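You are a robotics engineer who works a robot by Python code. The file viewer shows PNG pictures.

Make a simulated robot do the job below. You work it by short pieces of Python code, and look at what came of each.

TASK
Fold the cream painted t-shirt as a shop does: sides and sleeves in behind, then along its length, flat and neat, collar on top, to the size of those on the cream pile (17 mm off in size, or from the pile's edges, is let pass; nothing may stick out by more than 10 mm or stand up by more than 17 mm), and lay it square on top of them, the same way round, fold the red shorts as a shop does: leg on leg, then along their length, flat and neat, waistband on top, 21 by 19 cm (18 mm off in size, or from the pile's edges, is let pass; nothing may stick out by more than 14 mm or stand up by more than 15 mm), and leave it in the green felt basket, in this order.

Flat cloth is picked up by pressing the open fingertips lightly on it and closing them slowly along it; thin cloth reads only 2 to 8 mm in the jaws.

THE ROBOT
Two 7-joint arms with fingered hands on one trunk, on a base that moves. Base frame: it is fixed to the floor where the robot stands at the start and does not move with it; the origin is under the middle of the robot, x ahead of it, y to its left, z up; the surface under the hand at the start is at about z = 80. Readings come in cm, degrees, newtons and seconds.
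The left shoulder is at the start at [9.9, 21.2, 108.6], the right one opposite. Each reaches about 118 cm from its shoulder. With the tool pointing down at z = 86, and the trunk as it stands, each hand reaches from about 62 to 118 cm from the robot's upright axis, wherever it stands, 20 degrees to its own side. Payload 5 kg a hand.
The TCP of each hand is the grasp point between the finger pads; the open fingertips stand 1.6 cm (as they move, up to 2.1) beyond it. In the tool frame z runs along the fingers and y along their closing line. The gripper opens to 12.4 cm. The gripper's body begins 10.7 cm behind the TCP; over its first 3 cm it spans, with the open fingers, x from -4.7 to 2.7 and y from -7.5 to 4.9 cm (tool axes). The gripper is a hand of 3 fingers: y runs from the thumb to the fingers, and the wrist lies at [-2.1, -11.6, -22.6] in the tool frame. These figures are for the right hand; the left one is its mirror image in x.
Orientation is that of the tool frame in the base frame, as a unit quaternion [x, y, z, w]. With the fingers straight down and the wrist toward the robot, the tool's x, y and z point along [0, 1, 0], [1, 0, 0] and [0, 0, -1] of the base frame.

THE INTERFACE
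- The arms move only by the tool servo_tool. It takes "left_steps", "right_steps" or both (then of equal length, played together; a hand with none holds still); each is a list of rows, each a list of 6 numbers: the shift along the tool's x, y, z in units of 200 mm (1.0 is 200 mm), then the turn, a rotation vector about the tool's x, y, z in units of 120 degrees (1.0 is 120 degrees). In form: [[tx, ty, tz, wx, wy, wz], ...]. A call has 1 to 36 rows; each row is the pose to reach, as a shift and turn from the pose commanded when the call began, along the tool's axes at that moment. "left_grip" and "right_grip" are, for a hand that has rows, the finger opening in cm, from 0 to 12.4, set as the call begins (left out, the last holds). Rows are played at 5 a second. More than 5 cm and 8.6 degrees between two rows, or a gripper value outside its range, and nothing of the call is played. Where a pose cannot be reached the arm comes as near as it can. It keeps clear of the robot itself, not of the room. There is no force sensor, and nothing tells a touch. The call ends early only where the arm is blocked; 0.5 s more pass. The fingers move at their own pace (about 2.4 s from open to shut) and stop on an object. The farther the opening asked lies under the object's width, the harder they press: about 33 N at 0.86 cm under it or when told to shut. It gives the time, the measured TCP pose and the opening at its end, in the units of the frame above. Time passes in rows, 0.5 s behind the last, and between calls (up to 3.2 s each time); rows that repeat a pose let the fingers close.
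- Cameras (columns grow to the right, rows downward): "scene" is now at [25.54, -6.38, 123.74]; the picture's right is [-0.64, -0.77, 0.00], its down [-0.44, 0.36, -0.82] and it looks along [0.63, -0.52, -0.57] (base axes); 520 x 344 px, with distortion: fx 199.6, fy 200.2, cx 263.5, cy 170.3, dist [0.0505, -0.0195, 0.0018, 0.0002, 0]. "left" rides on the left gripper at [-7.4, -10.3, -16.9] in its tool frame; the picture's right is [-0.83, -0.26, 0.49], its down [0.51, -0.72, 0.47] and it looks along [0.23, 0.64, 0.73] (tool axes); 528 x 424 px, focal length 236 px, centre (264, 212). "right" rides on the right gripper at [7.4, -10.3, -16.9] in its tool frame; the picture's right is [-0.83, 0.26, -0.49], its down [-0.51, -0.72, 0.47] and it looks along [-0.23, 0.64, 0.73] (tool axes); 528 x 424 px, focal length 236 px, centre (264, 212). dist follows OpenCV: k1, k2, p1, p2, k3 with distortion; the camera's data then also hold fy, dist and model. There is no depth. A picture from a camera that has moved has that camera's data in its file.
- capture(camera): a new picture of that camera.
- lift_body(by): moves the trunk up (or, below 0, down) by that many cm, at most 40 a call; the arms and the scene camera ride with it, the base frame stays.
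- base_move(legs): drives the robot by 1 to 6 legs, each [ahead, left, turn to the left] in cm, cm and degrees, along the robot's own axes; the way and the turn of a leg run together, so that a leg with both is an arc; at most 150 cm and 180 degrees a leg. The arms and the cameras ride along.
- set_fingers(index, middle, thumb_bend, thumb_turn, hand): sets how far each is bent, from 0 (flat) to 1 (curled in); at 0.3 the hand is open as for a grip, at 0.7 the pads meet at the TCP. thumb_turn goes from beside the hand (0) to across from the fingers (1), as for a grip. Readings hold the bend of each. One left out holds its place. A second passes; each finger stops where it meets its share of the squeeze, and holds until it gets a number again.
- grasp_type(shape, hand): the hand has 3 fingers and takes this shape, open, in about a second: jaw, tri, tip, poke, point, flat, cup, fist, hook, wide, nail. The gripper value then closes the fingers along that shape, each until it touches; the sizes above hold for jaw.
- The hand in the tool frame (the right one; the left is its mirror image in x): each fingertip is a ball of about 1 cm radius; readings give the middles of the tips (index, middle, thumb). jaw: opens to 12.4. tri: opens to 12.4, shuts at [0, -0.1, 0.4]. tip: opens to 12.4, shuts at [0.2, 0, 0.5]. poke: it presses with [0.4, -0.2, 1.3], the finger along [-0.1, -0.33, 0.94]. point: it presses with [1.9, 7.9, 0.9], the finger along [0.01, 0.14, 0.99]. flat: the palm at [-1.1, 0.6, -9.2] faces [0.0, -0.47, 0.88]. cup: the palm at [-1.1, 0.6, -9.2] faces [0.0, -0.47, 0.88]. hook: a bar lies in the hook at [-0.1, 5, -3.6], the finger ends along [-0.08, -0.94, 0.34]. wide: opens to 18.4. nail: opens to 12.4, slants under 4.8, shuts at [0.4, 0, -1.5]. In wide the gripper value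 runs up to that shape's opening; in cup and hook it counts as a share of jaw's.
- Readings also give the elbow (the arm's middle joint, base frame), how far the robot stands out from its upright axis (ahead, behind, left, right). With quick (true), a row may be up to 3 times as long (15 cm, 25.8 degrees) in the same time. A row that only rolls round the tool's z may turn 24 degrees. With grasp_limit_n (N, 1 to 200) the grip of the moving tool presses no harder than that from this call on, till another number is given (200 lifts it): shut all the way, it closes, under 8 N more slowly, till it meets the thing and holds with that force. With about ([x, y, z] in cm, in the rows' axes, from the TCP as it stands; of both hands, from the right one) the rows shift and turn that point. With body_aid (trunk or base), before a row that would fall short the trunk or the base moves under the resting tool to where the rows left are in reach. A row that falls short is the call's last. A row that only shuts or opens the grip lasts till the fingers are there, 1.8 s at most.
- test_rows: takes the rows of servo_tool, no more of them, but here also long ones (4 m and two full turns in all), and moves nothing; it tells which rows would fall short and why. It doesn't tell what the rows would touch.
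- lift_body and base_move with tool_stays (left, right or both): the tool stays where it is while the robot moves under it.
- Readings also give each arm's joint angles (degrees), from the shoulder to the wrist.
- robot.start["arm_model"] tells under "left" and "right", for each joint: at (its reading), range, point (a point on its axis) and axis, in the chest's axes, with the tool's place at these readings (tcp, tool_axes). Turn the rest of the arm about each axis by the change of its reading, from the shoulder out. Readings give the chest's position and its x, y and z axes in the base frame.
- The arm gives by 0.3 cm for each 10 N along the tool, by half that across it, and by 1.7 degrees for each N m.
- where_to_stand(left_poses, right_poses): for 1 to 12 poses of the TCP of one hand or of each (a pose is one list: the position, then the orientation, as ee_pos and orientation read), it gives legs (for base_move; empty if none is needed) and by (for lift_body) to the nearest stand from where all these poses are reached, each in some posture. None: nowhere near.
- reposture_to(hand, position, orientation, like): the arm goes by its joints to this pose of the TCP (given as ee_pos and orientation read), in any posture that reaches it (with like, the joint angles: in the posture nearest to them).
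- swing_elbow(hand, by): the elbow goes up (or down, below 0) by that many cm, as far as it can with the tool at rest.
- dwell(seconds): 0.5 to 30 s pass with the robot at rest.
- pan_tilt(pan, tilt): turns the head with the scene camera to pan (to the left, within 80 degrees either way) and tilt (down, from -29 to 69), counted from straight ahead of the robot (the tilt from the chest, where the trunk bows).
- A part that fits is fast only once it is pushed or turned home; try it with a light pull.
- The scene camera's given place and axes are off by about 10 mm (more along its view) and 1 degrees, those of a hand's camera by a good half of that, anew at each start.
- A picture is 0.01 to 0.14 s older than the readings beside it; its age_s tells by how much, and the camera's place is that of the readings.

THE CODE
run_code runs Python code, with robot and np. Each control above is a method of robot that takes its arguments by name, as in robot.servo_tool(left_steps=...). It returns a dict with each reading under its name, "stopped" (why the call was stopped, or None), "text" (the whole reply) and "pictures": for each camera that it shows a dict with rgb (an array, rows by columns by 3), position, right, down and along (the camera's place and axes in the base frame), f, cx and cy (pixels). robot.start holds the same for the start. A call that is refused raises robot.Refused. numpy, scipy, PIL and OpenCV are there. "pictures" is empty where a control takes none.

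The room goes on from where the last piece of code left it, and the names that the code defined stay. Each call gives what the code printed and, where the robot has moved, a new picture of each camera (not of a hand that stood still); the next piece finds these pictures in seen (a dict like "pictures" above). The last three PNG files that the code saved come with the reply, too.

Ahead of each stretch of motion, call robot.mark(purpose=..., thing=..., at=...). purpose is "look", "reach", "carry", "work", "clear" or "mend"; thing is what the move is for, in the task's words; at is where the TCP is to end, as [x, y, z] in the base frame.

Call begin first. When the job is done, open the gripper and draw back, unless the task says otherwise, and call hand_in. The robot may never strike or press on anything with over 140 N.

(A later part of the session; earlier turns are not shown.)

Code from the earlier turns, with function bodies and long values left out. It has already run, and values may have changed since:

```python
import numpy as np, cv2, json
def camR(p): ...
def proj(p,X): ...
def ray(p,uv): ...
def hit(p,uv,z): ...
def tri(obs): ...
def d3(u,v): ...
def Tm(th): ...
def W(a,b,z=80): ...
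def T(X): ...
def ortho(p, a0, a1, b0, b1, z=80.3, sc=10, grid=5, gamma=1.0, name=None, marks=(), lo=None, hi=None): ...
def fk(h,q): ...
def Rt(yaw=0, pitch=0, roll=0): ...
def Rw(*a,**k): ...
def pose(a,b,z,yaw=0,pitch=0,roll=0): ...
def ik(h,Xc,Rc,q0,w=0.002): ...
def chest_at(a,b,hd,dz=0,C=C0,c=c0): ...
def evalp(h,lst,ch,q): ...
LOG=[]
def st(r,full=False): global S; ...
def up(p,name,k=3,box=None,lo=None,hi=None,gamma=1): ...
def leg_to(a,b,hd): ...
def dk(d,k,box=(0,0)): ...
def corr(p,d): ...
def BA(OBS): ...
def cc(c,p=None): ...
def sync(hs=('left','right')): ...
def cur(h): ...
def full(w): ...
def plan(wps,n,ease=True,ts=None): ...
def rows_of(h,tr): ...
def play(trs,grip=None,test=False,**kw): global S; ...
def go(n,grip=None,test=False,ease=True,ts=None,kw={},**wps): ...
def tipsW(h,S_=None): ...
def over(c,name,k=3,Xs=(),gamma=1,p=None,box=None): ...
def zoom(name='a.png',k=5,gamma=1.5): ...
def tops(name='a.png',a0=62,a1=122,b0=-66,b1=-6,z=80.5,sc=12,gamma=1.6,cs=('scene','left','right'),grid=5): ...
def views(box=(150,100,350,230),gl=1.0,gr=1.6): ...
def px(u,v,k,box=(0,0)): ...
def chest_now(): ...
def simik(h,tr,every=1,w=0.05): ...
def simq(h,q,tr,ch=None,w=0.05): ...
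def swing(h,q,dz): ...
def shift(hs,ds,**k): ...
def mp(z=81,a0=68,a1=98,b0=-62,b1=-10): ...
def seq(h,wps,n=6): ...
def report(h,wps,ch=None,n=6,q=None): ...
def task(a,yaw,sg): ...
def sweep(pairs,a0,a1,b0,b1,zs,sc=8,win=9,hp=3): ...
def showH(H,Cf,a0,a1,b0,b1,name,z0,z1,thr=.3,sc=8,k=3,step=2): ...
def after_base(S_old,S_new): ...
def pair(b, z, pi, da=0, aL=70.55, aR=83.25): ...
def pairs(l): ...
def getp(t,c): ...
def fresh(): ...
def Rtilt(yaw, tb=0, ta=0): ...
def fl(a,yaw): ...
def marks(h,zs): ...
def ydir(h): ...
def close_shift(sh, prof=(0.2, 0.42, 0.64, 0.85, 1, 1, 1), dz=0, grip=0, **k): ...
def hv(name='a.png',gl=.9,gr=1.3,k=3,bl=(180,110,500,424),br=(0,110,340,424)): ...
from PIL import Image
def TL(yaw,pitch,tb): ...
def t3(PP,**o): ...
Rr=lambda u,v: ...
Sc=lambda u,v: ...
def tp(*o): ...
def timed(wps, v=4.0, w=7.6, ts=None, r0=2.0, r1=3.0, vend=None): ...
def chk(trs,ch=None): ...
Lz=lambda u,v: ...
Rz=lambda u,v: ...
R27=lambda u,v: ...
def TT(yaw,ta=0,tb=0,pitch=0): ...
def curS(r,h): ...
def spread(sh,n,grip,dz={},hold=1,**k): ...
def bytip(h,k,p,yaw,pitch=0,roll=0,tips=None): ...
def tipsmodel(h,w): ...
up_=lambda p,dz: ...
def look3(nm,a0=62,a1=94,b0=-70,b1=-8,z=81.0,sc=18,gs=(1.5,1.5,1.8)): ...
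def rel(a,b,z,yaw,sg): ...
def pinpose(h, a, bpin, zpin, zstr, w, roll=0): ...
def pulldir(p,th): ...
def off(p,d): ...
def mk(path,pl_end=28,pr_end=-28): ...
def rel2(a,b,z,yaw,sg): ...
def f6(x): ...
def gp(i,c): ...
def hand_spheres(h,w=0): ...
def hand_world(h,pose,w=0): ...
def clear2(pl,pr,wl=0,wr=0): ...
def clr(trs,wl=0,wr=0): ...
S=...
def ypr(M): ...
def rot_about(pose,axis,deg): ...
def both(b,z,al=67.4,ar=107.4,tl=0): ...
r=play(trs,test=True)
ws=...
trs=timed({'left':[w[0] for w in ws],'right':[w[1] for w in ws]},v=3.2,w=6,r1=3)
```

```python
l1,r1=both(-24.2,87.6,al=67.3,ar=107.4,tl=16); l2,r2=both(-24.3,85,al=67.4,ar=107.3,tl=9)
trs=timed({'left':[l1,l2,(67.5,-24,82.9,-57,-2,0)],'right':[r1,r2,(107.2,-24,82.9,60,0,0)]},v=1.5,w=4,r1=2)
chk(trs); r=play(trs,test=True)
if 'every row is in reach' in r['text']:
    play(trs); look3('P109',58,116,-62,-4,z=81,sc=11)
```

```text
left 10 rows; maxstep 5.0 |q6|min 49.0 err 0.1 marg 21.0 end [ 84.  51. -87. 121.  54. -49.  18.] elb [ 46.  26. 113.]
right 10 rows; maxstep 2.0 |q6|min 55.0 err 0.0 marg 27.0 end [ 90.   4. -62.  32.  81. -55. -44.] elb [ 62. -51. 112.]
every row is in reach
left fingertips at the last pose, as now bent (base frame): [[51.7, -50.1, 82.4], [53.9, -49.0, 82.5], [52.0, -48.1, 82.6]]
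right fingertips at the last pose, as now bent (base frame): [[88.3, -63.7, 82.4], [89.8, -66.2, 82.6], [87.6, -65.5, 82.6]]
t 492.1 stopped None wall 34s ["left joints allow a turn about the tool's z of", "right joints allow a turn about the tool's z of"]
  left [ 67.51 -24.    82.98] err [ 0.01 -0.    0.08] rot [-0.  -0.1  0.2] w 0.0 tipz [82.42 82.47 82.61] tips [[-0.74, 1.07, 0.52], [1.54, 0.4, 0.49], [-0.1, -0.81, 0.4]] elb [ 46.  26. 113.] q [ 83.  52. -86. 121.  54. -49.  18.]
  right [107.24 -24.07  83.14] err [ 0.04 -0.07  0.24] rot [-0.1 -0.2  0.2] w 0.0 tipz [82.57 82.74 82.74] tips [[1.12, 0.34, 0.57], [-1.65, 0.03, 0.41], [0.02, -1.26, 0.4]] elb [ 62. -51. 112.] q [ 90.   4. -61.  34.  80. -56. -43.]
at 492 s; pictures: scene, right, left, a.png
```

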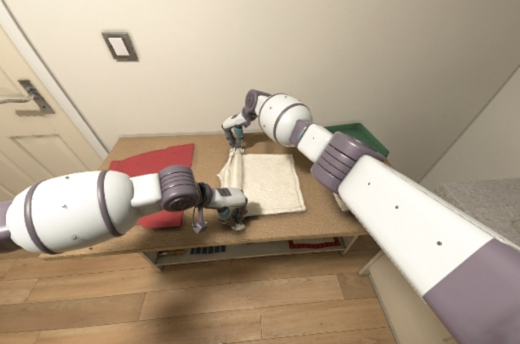

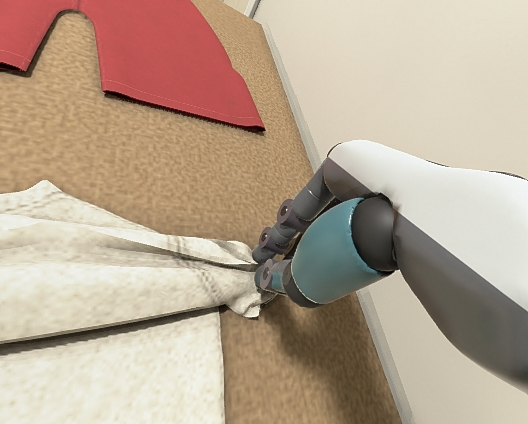

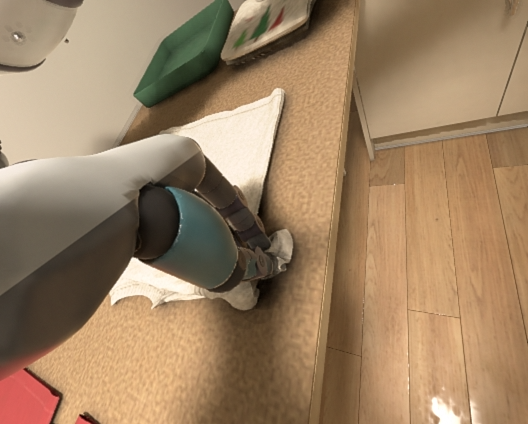

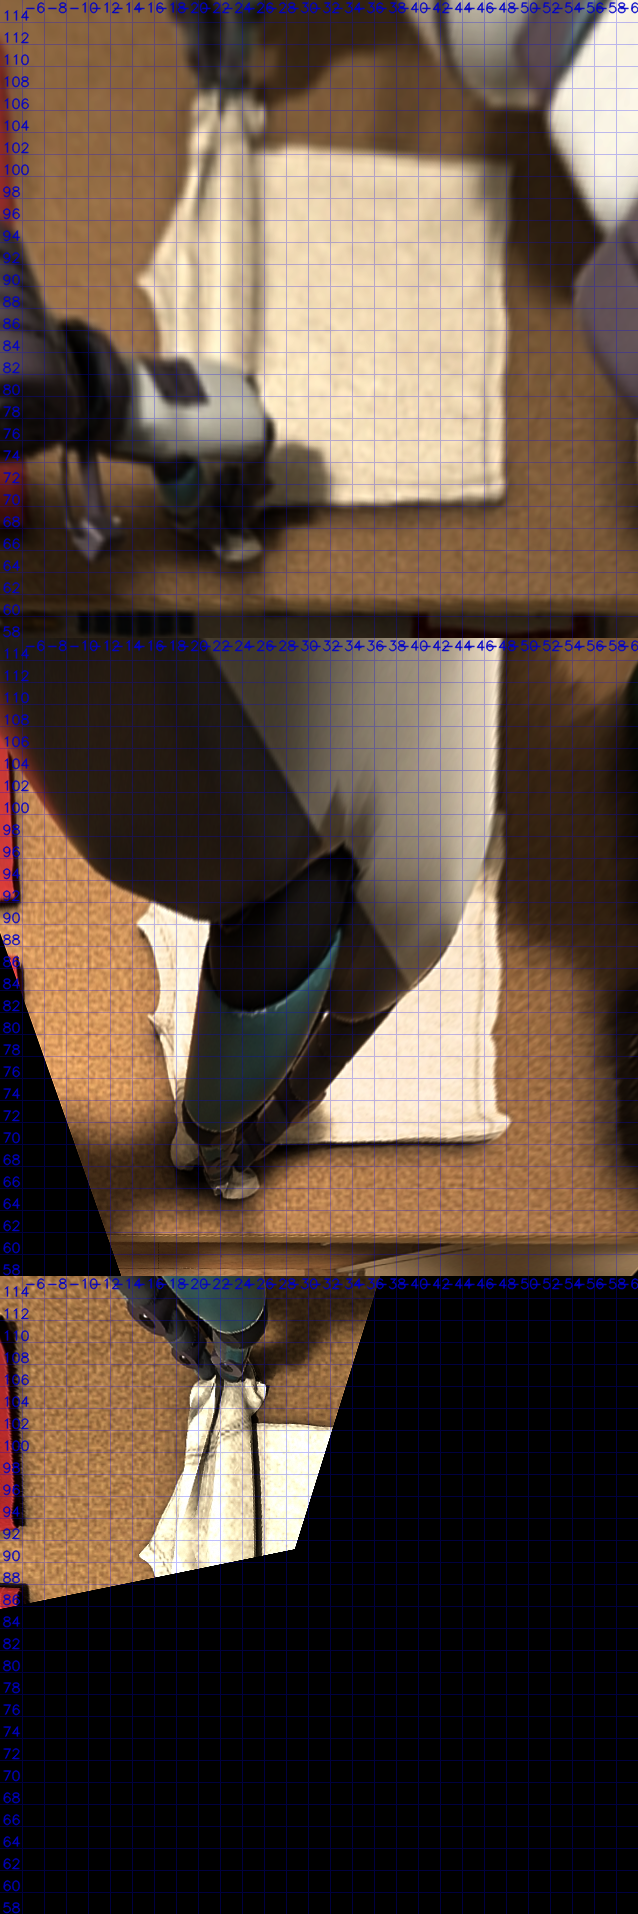

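```python
robot.mark(purpose='mend',thing='cream t-shirt: let the sleeves go flat',at=[float(x) for x in W(107.2,-24,81.7)])
L0=np.array((67.4,-24,81.72,-57,0,0.)); R0=np.array((107.1,-24,81.62,60,0,0.))
play({'left':[(cur('left')+L0)/2,L0],'right':[(cur('right')+R0)/2,R0]})
dn=np.array([0,0,-.05,0,0,0])
rowsL=[L0]*3+[L0+dn]*4; rowsR=[R0]*3+[R0+dn]*4
for dz in (0.8,2.2,4,5.2):
    rowsL.append(L0+np.array([0,0,dz,0,0,0])); rowsR.append(R0+np.array([0,0,dz,0,0,0]))
play({'left':rowsL,'right':rowsR},grip=6.8)
look3('P110',58,116,-56,-4,z=81,sc=12)
```

```text
t 493.1 stopped None wall 17s ["left joints allow a turn about the tool's z of", "right joints allow a turn about the tool's z of"]
  left [ 67.17 -23.94  82.06] err [-0.23  0.06  0.34] rot [-0.1  0.3 -0. ] w 0.0 tipz [81.54 81.58 81.66] tips [[-0.74, 1.07, 0.52], [1.54, 0.4, 0.49], [-0.1, -0.81, 0.4]] elb [ 45.  27. 112.] q [ 82.  52. -86. 121.  51. -46.  18.]
  right [107.17 -24.21  81.92] err [ 0.07 -0.21  0.3 ] rot [-0.1 -0.1  0.2] w 0.0 tipz [81.35 81.51 81.52] tips [[1.12, 0.34, 0.57], [-1.65, 0.03, 0.41], [0.02, -1.26, 0.4]] elb [ 62. -51. 111.] q [ 89.   3. -61.  32.  80. -55. -44.]
t 496.7 stopped None wall 31s ["left joints allow a turn about the tool's z of", "right joints allow a turn about the tool's z of"]
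  left [ 67.28 -23.93  86.97] err [-0.12  0.07  0.05] rot [-0.   0.2 -0. ] w 6.82 tipz [86.47 86.58 86.64] tips [[-0.75, 4.3, 0.5], [1.51, 4.3, 0.4], [-0.05, -4.52, 0.33]] elb [ 45.  27. 115.] q [ 86.  53. -85. 124.  56. -50.  19.]
  right [106.95 -24.05  86.97] err [-0.15 -0.05  0.15] rot [ 0.1 -0.2  0.2] w 6.75 tipz [86.45 86.43 86.6 ] tips [[0.82, 4.3, 0.51], [-1.62, 4.41, 0.54], [0.01, -4.46, 0.37]] elb [ 62. -54. 113.] q [ 92.   7. -64.  40.  80. -57. -38.]
at 497 s; pictures: scene, right, left
```

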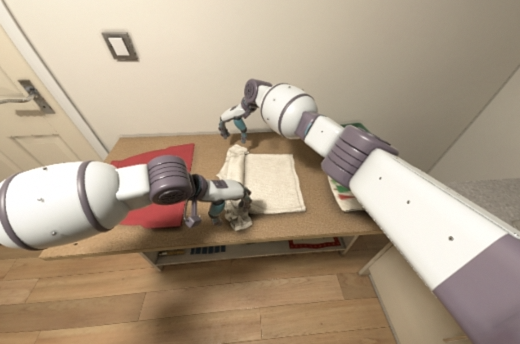

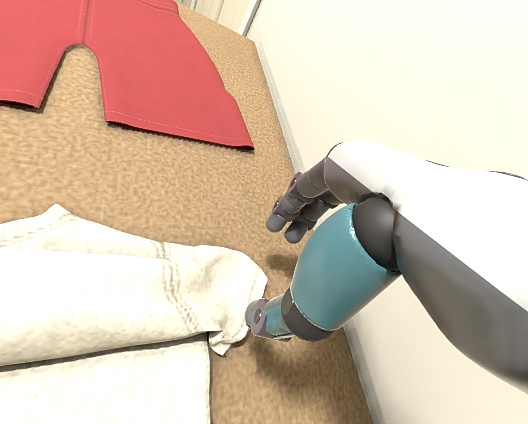

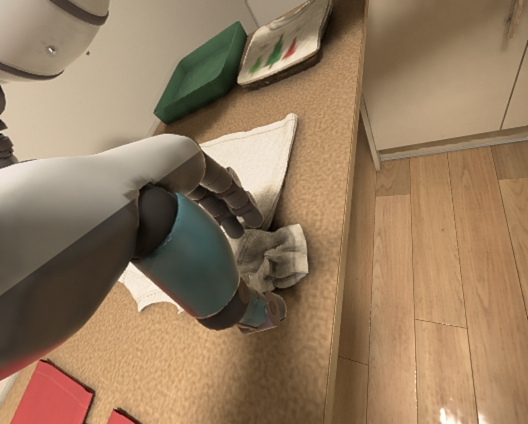

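```python
ims=[ortho(cc(c,P110[c]),60,112,-36,-8,z=81.3,sc=22,grid=2,gamma=g) for c,g in zip(('scene','left','right'),(1.8,1.3,2.4))]
Image.fromarray(np.hstack(ims)).save('b.png')
```

```text
at 497 s; pictures: b.png
```

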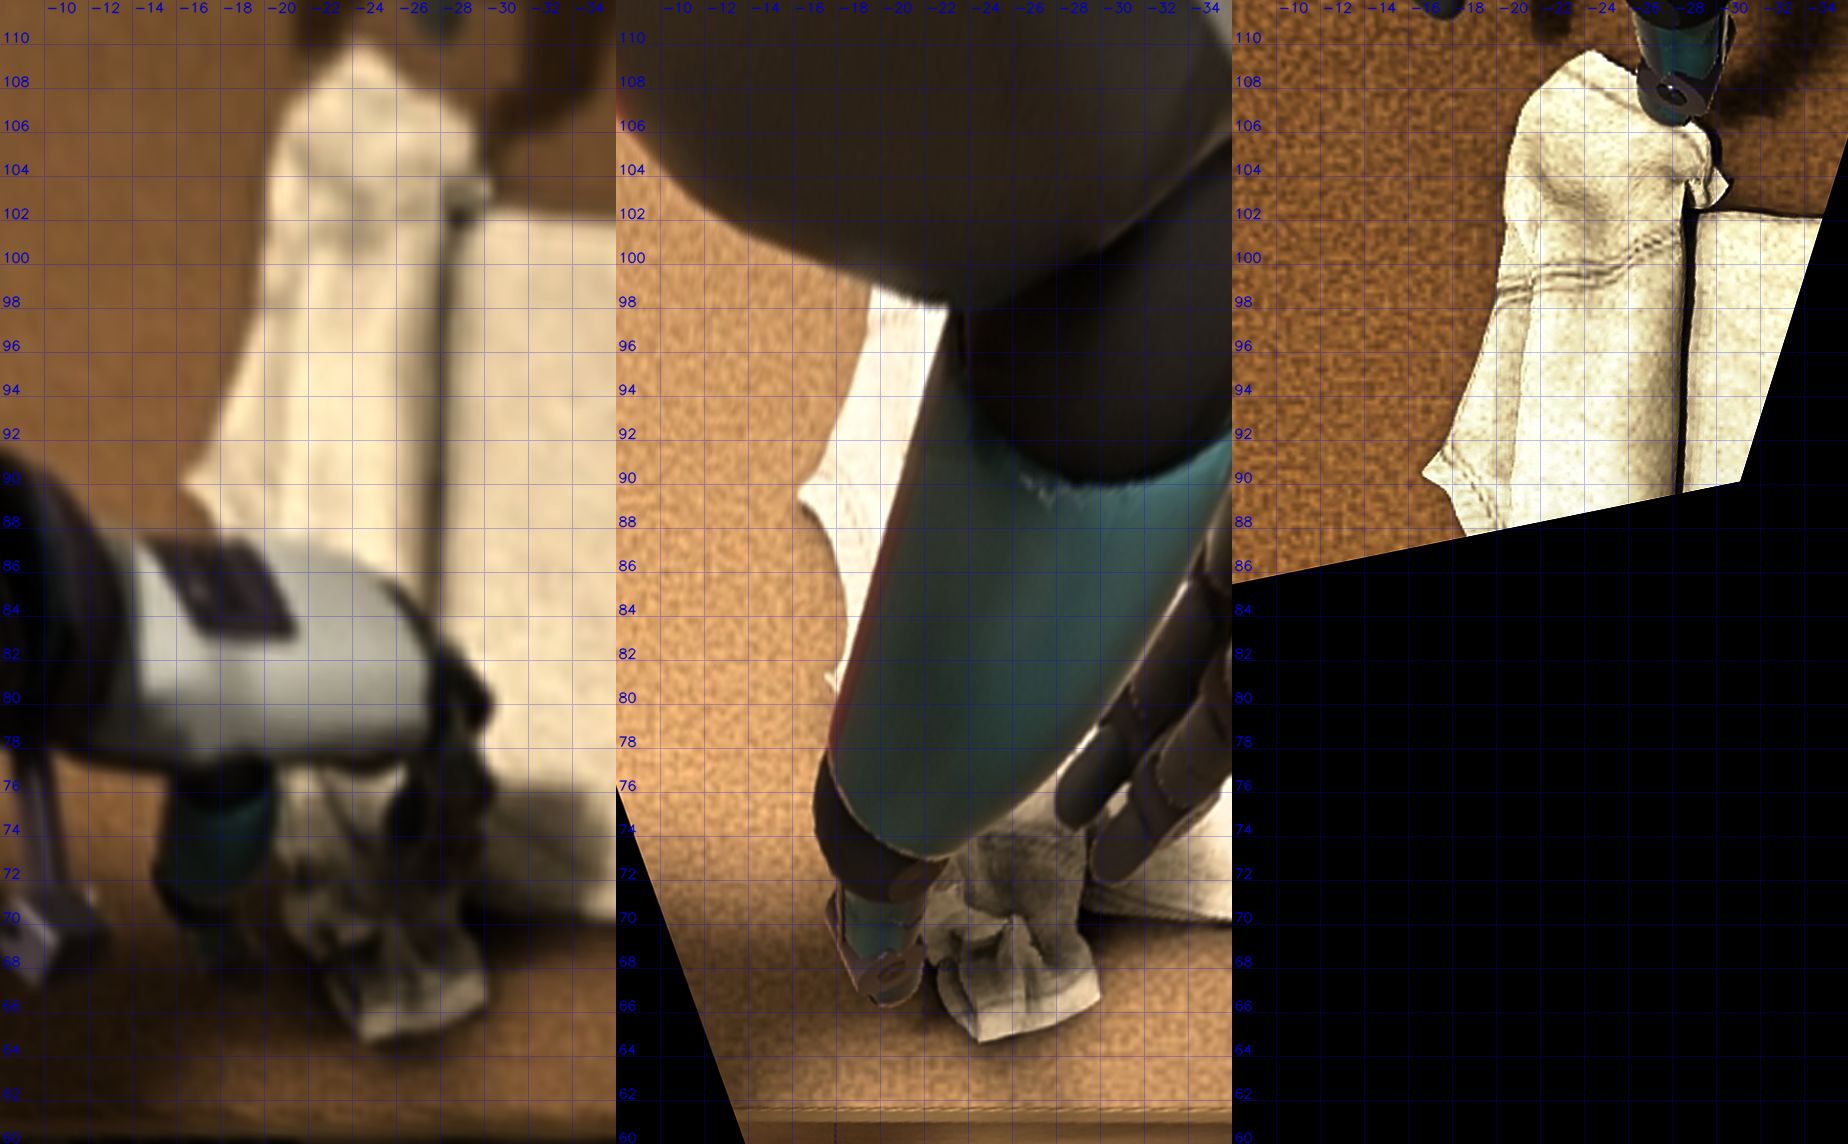

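```python
robot.mark(purpose='mend',thing='cream t-shirt: smooth it flat',at=[float(x) for x in W(85.7,-19.3,81.6)])
trs=timed({'left':[(76,-20.5,87.3,-22,0,0),(84.5,-19.2,86.3,3,1,0),(85.7,-19.2,84.4,6,1,0)],
           'right':[(98,-34,87.5,35,0,0),(88,-43,86.3,10,1,0),(86,-44,84.4,5,1,0)]},v=3.6,w=7.5,vend=1.2)
chk(trs); r=play(trs,test=True)
if 'every row is in reach' in r['text']:
    play(trs,grip={'left':8.7,'right':12.2})
    look3('P111',60,112,-52,-8,z=80.6,sc=13)
```

```text
left 13 rows; maxstep 7.0 |q6|min 50.0 err 0.1 marg 20.0 end [ 81.  40. -76. 106.  29. -77.  73.] elb [ 51.  19. 109.]
right 13 rows; maxstep 12.0 |q6|min 55.0 err 0.2 marg 31.0 end [ 70.  43. -62. 106.  31. -71.  54.] elb [ 46. -81. 105.]
every row is in reach
left fingertips at the last pose, as now bent (base frame): [[74.7, -53.8, 84.1], [75.4, -51.6, 84.2], [66.5, -50.4, 84.1]]
right fingertips at the last pose, as now bent (base frame): [[65.6, -75.3, 84.1], [64.9, -77.7, 84.1], [57.0, -73.3, 84.2]]
t 499.6 stopped None wall 6s ["left joints allow a turn about the tool's z of", "right joints allow a turn about the tool's z of"]
  left [ 85.71 -19.34  84.31] err [ 0.01 -0.14 -0.09] rot [ 0.  -0.  -0.1] w 8.64 tipz [83.9  84.03 83.76] tips [[-0.94, 5.35, 0.5], [1.46, 5.33, 0.37], [-0.03, -5.42, 0.46]] elb [ 51.  19. 109.] q [ 80.  40. -76. 106.  28. -77.  74.]
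  right [ 86.18 -44.01  84.5 ] err [ 0.18 -0.01  0.1 ] rot [ 0.2  0.3 -0.1] w 12.35 tipz [84.23 84.05 84.23] tips [[0.86, 7.03, 0.37], [-1.62, 7.08, 0.54], [-0.05, -7.13, 0.17]] elb [ 47. -82. 106.] q [ 73.  44. -65. 106.  32. -70.  55.]
at 500 s; pictures: scene, right, left
```

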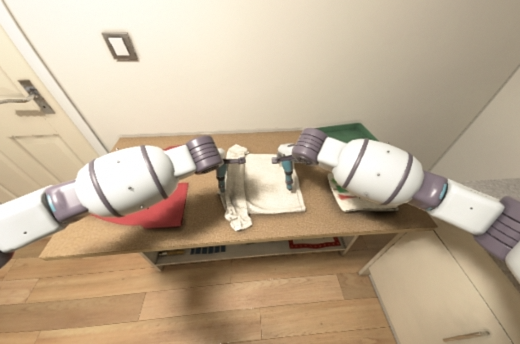

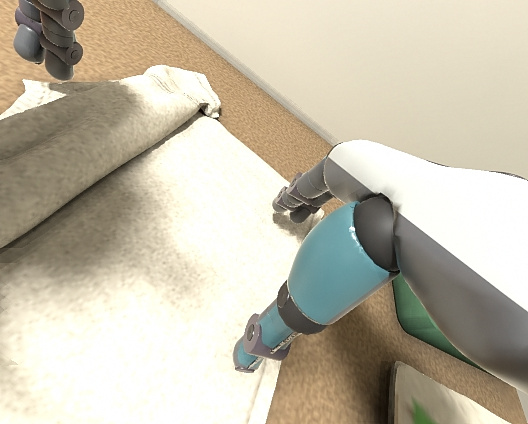

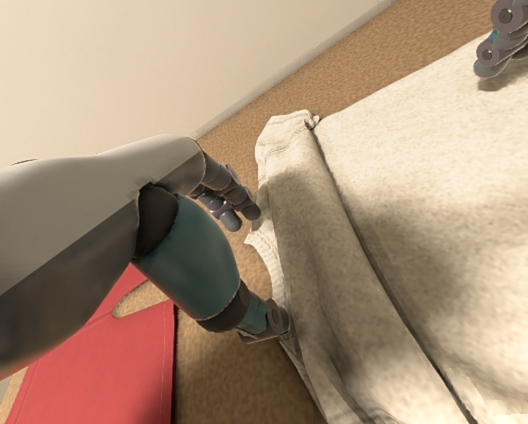

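```python
tl=np.array([T(x) for x in tipsW('left')]); print(tl.round(1))
Xs=[W(t[0],t[1],80.6) for t in tl]
im=over('left',None,5,Xs=Xs,gamma=1.2,p=P111['left'],box=(180,100,400,424))
im2=ortho(cc('scene',P111['scene']),60,112,-36,-8,z=80.8,sc=31,grid=2,gamma=1.6)
h=min(im.shape[0],im2.shape[0]); Image.fromarray(np.hstack([im[:h],im2[:h]])).save('b.png')
```

```text
[[ 91.1 -19.7  83.9]
 [ 90.9 -17.3  84. ]
 [ 80.3 -19.9  83.8]]
at 500 s; pictures: b.png
```

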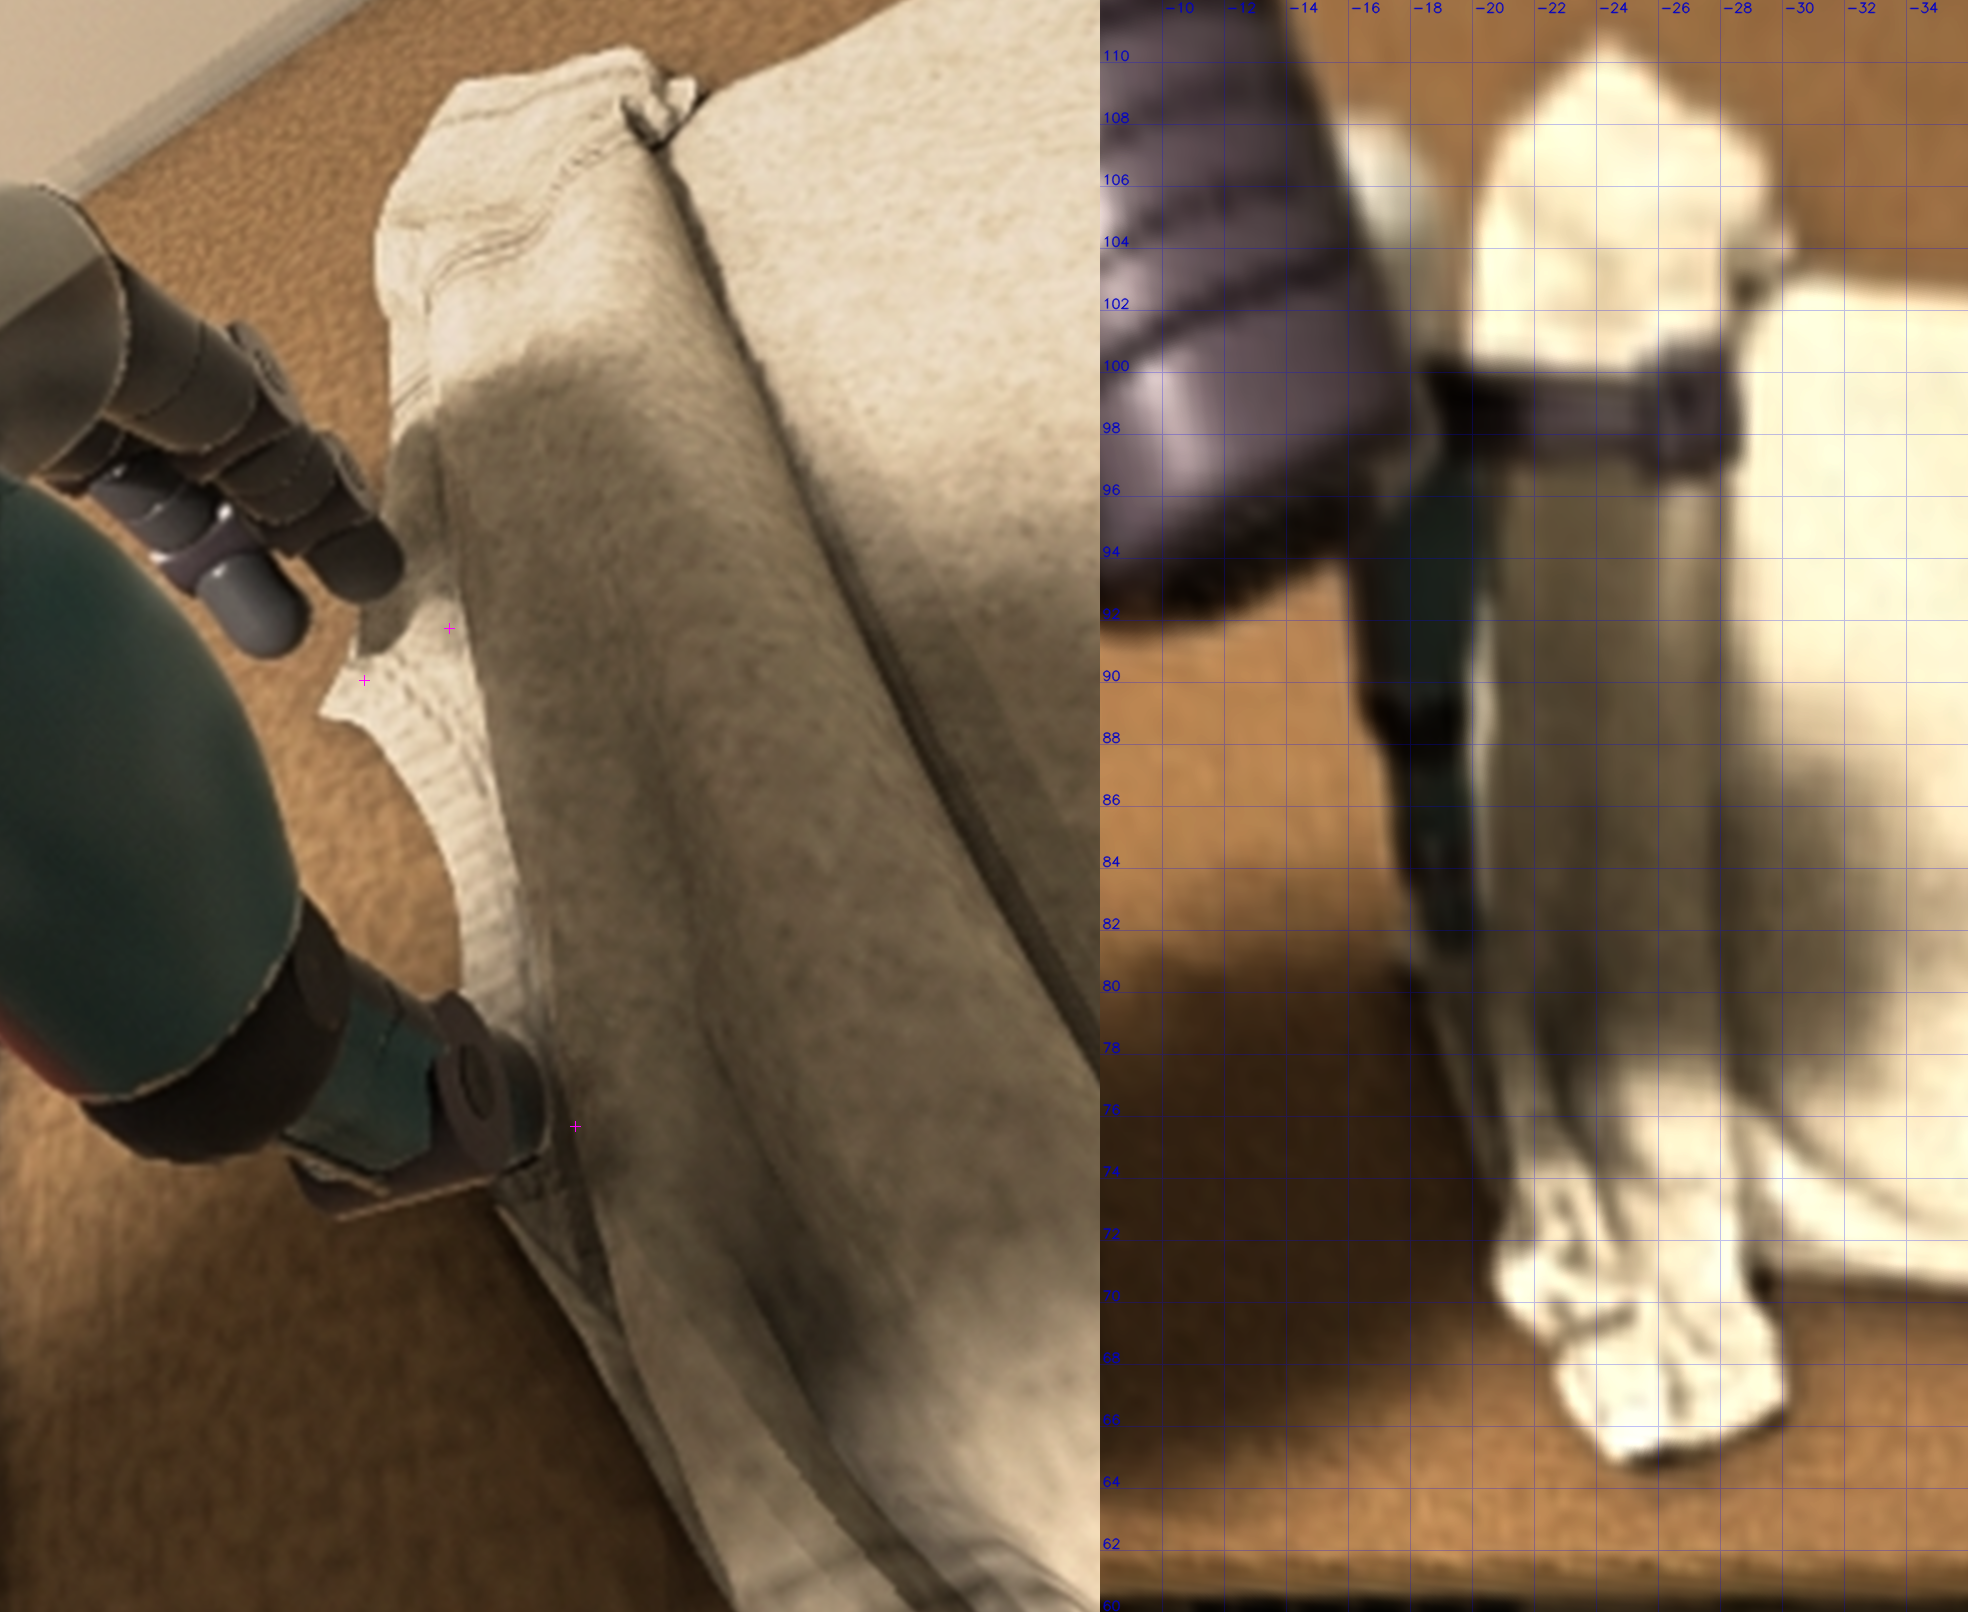

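```python
L0=np.array((85.7,-18.85,81.52,3,0,0.)); R0=np.array((86,-44,81.45,5,1.2,0.))
dl=timed({'left':[tuple(L0+[0,0,1.2,0,0,0]),tuple(L0)],'right':[tuple(R0+[0,0,1.2,0,0,0]),tuple(R0)]},v=1.2,r0=1,r1=2)
pr=[.03,.1,.2,.32,.44,.56,.68,.8,.9,.97,1]
rows={'left':list(dl['left'])+[L0+np.array([0,5*f,0,0,0,0]) for f in pr],'right':list(dl['right'])+[R0+np.array([0,-7*f,0,0,0,0]) for f in pr]}
play(rows)
look3('P112',60,114,-60,-6,z=80.6,sc=12)
```

```text
t 503.2 stopped None wall 29s ["left joints allow a turn about the tool's z of", "right joints allow a turn about the tool's z of"]
  left [ 85.68 -13.94  81.7 ] err [-0.02 -0.09  0.18] rot [-0.2 -0.3  0.1] w 8.67 tipz [81.23 81.22 81.22] tips [[-0.94, 5.35, 0.5], [1.61, 5.35, 0.49], [-0.03, -5.42, 0.46]] elb [ 47.  23. 109.] q [ 78.  46. -76. 105.  30. -69.  68.]
  right [ 85.92 -51.11  81.6 ] err [-0.08 -0.11  0.15] rot [-0.1  0.  -0.1] w 11.65 tipz [81.39 81.31 81.24] tips [[0.86, 7.03, 0.37], [-1.41, 7.09, 0.45], [0.02, -7.09, 0.2]] elb [ 43. -86. 107.] q [ 70.  50. -64. 105.  33. -62.  52.]
at 503 s; pictures: scene, right, left, a.png
```

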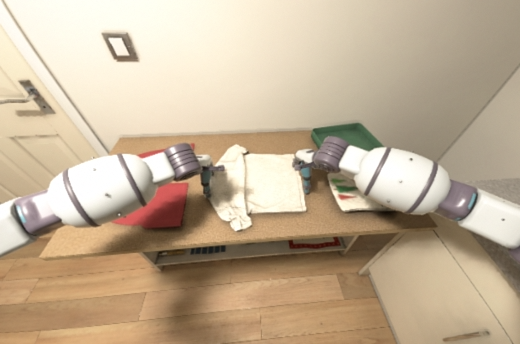

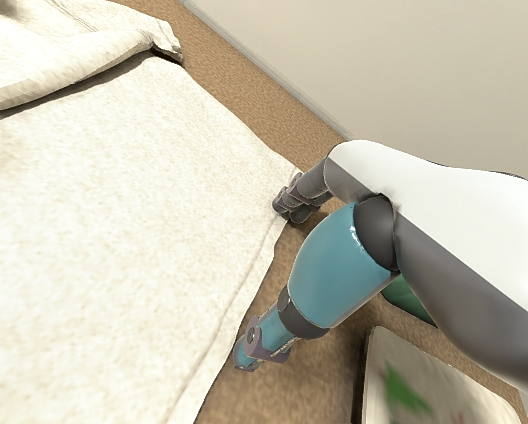

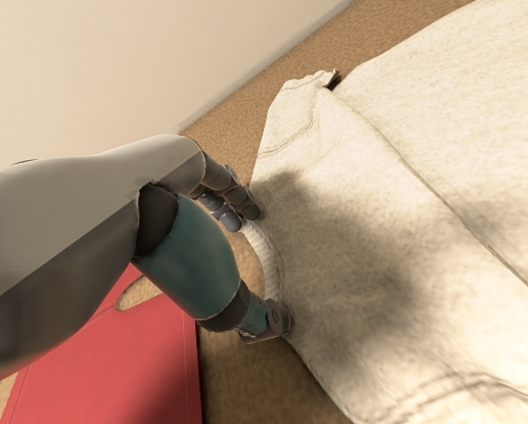

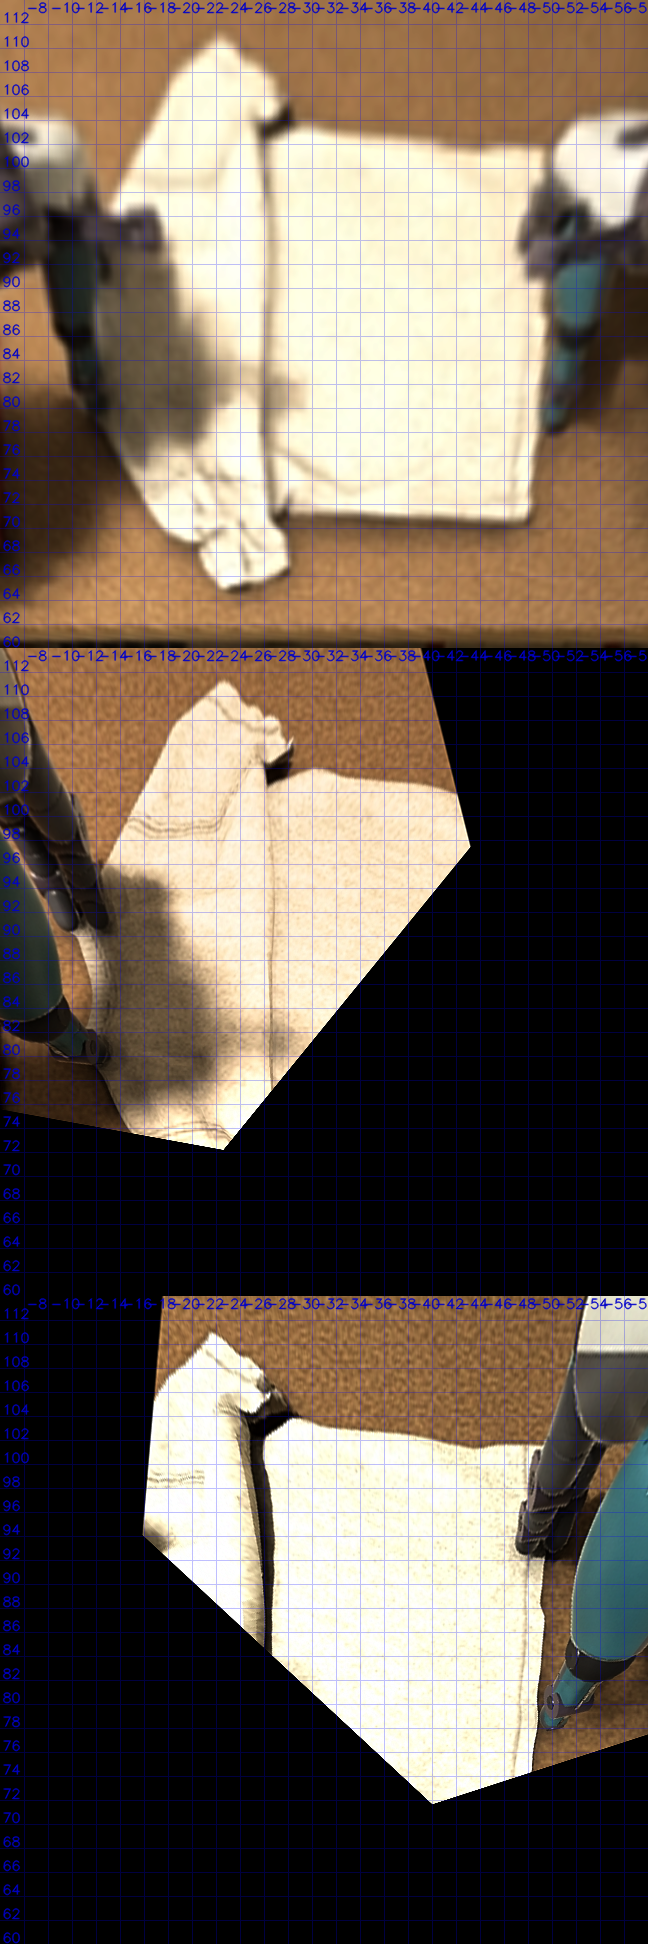

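```python
R0=np.array((86,-44.5,81.2,5,1.0,0.))
rows=[R0+[0,-6.3,1.0,0,0,0],R0+[0,-4.5,1.9,0,0,0],R0+[0,-1.8,2.0,0,0,0],R0+[0,-.3,1.3,0,0,0],R0+[0,0,.4,0,0,0],R0,R0]
rows+=[R0+np.array([0,-6*f,0,0,0,0]) for f in (.05,.17,.33,.5,.67,.83,.95,1)]
play({'right':rows})
look3('P113',60,114,-60,-6,z=80.6,sc=12)
```

```text
t 506.8 stopped None wall 32s ["right joints allow a turn about the tool's z of"]
  right [ 85.97 -50.42  81.55] err [-0.03  0.08  0.35] rot [-0.1  0.2 -0.1] w 11.31 tipz [81.32 81.09 81.08] tips [[0.86, 7.03, 0.37], [-1.53, 7.15, 0.6], [0.04, -6.7, 0.34]] elb [ 44. -85. 107.] q [ 70.  49. -65. 104.  33. -62.  53.]
at 507 s; pictures: scene, right, left, a.png
```

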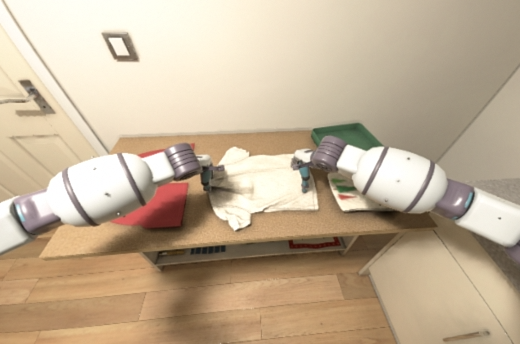

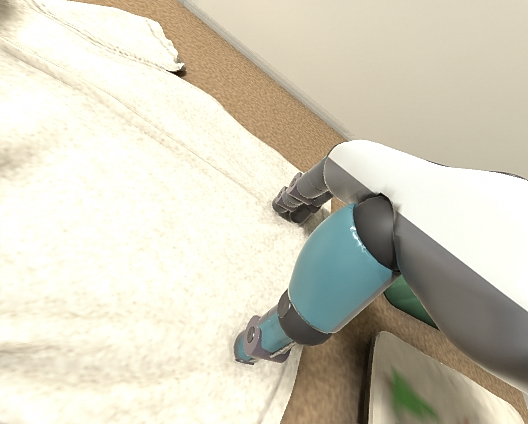

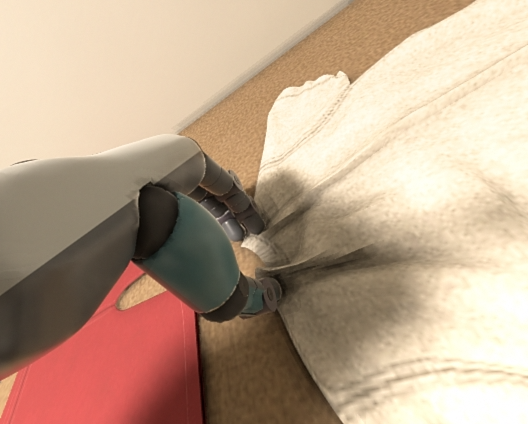

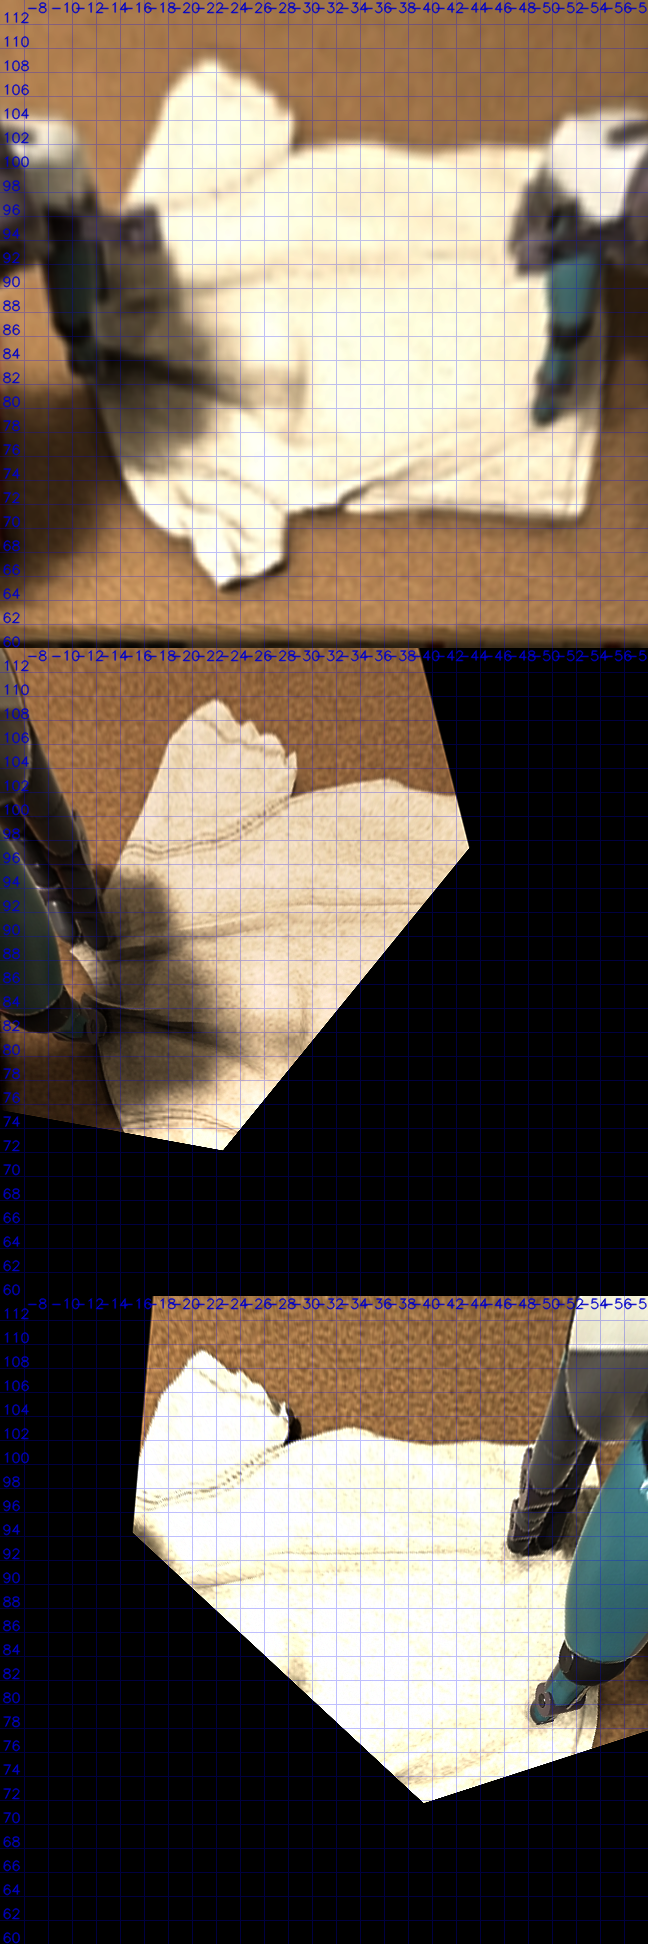

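```python
print(S['left_gripper_width'],S['left_fingertips'],S['left_bend'],T(S['left_ee_pos']).round(2))
print(LOG[-2]['left_gripper_width'],LOG[-2]['left_bend'])
print(S['text'][:1500])
over('left','b.png',4,gamma=1.6,p=P113['left'],box=(130,40,528,424))
```

```text
5.94 [[-0.82, 3.44, 0.48], [1.53, 4.39, 0.43], [-0.04, -3.22, 0.31]] [0.53, 0.48, 0.51, 1.0] [ 85.58 -13.73  81.65]
8.67 [0.42, 0.42, 0.43, 0.99]
t: 506.8
left_ee_pos: [73.01, -46.72, 81.65]
left_orientation: [0.821, 0.57, -0.001, 0.001]
left_gripper_width: 5.94
left_shape: jaw
left_bend: [0.53, 0.48, 0.51, 1.0]
left_fingertips: [[-0.82, 3.44, 0.48], [1.53, 4.39, 0.43], [-0.04, -3.22, 0.31]]
left_joint angles: [79.1, 45.8, -76.5, 105.1, 30.8, -68.5, 68.5]
left_elbow: [52.69, 2.1, 109.33]
right_ee_pos: [58.73, -80.52, 81.55]
right_orientation: [0.811, 0.585, 0.007, 0.007]
right_gripper_width: 11.31
right_shape: jaw
right_bend: [0.31, 0.31, 0.38, 0.97]
right_fingertips: [[0.86, 7.03, 0.37], [-1.53, 7.15, 0.6], [0.04, -6.7, 0.34]]
right_joint angles: [70.3, 49.3, -64.9, 104.5, 33.1, -62.0, 52.6]
right_elbow: [5.91, -95.77, 107.02]
right joints allow a turn about the tool's z of: [130.0, -210.0]
trunk travel left (down, up): [-47.7, 8.7]
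robot x, y, heading: [-1.93, -31.93, -23.4]
stands out: [84.1, 26.0, 61.8, 64.5]
chest position: [2.22, -33.86, 129.42]
chest axes: [[0.8469, -0.3656, -0.3862], [0.3962, 0.9181, -0.0003], [0.3546, -0.1528, 0.9224]]
head pan, tilt: [-5.0, 46.0]
at 507 s; pictures: b.png
```

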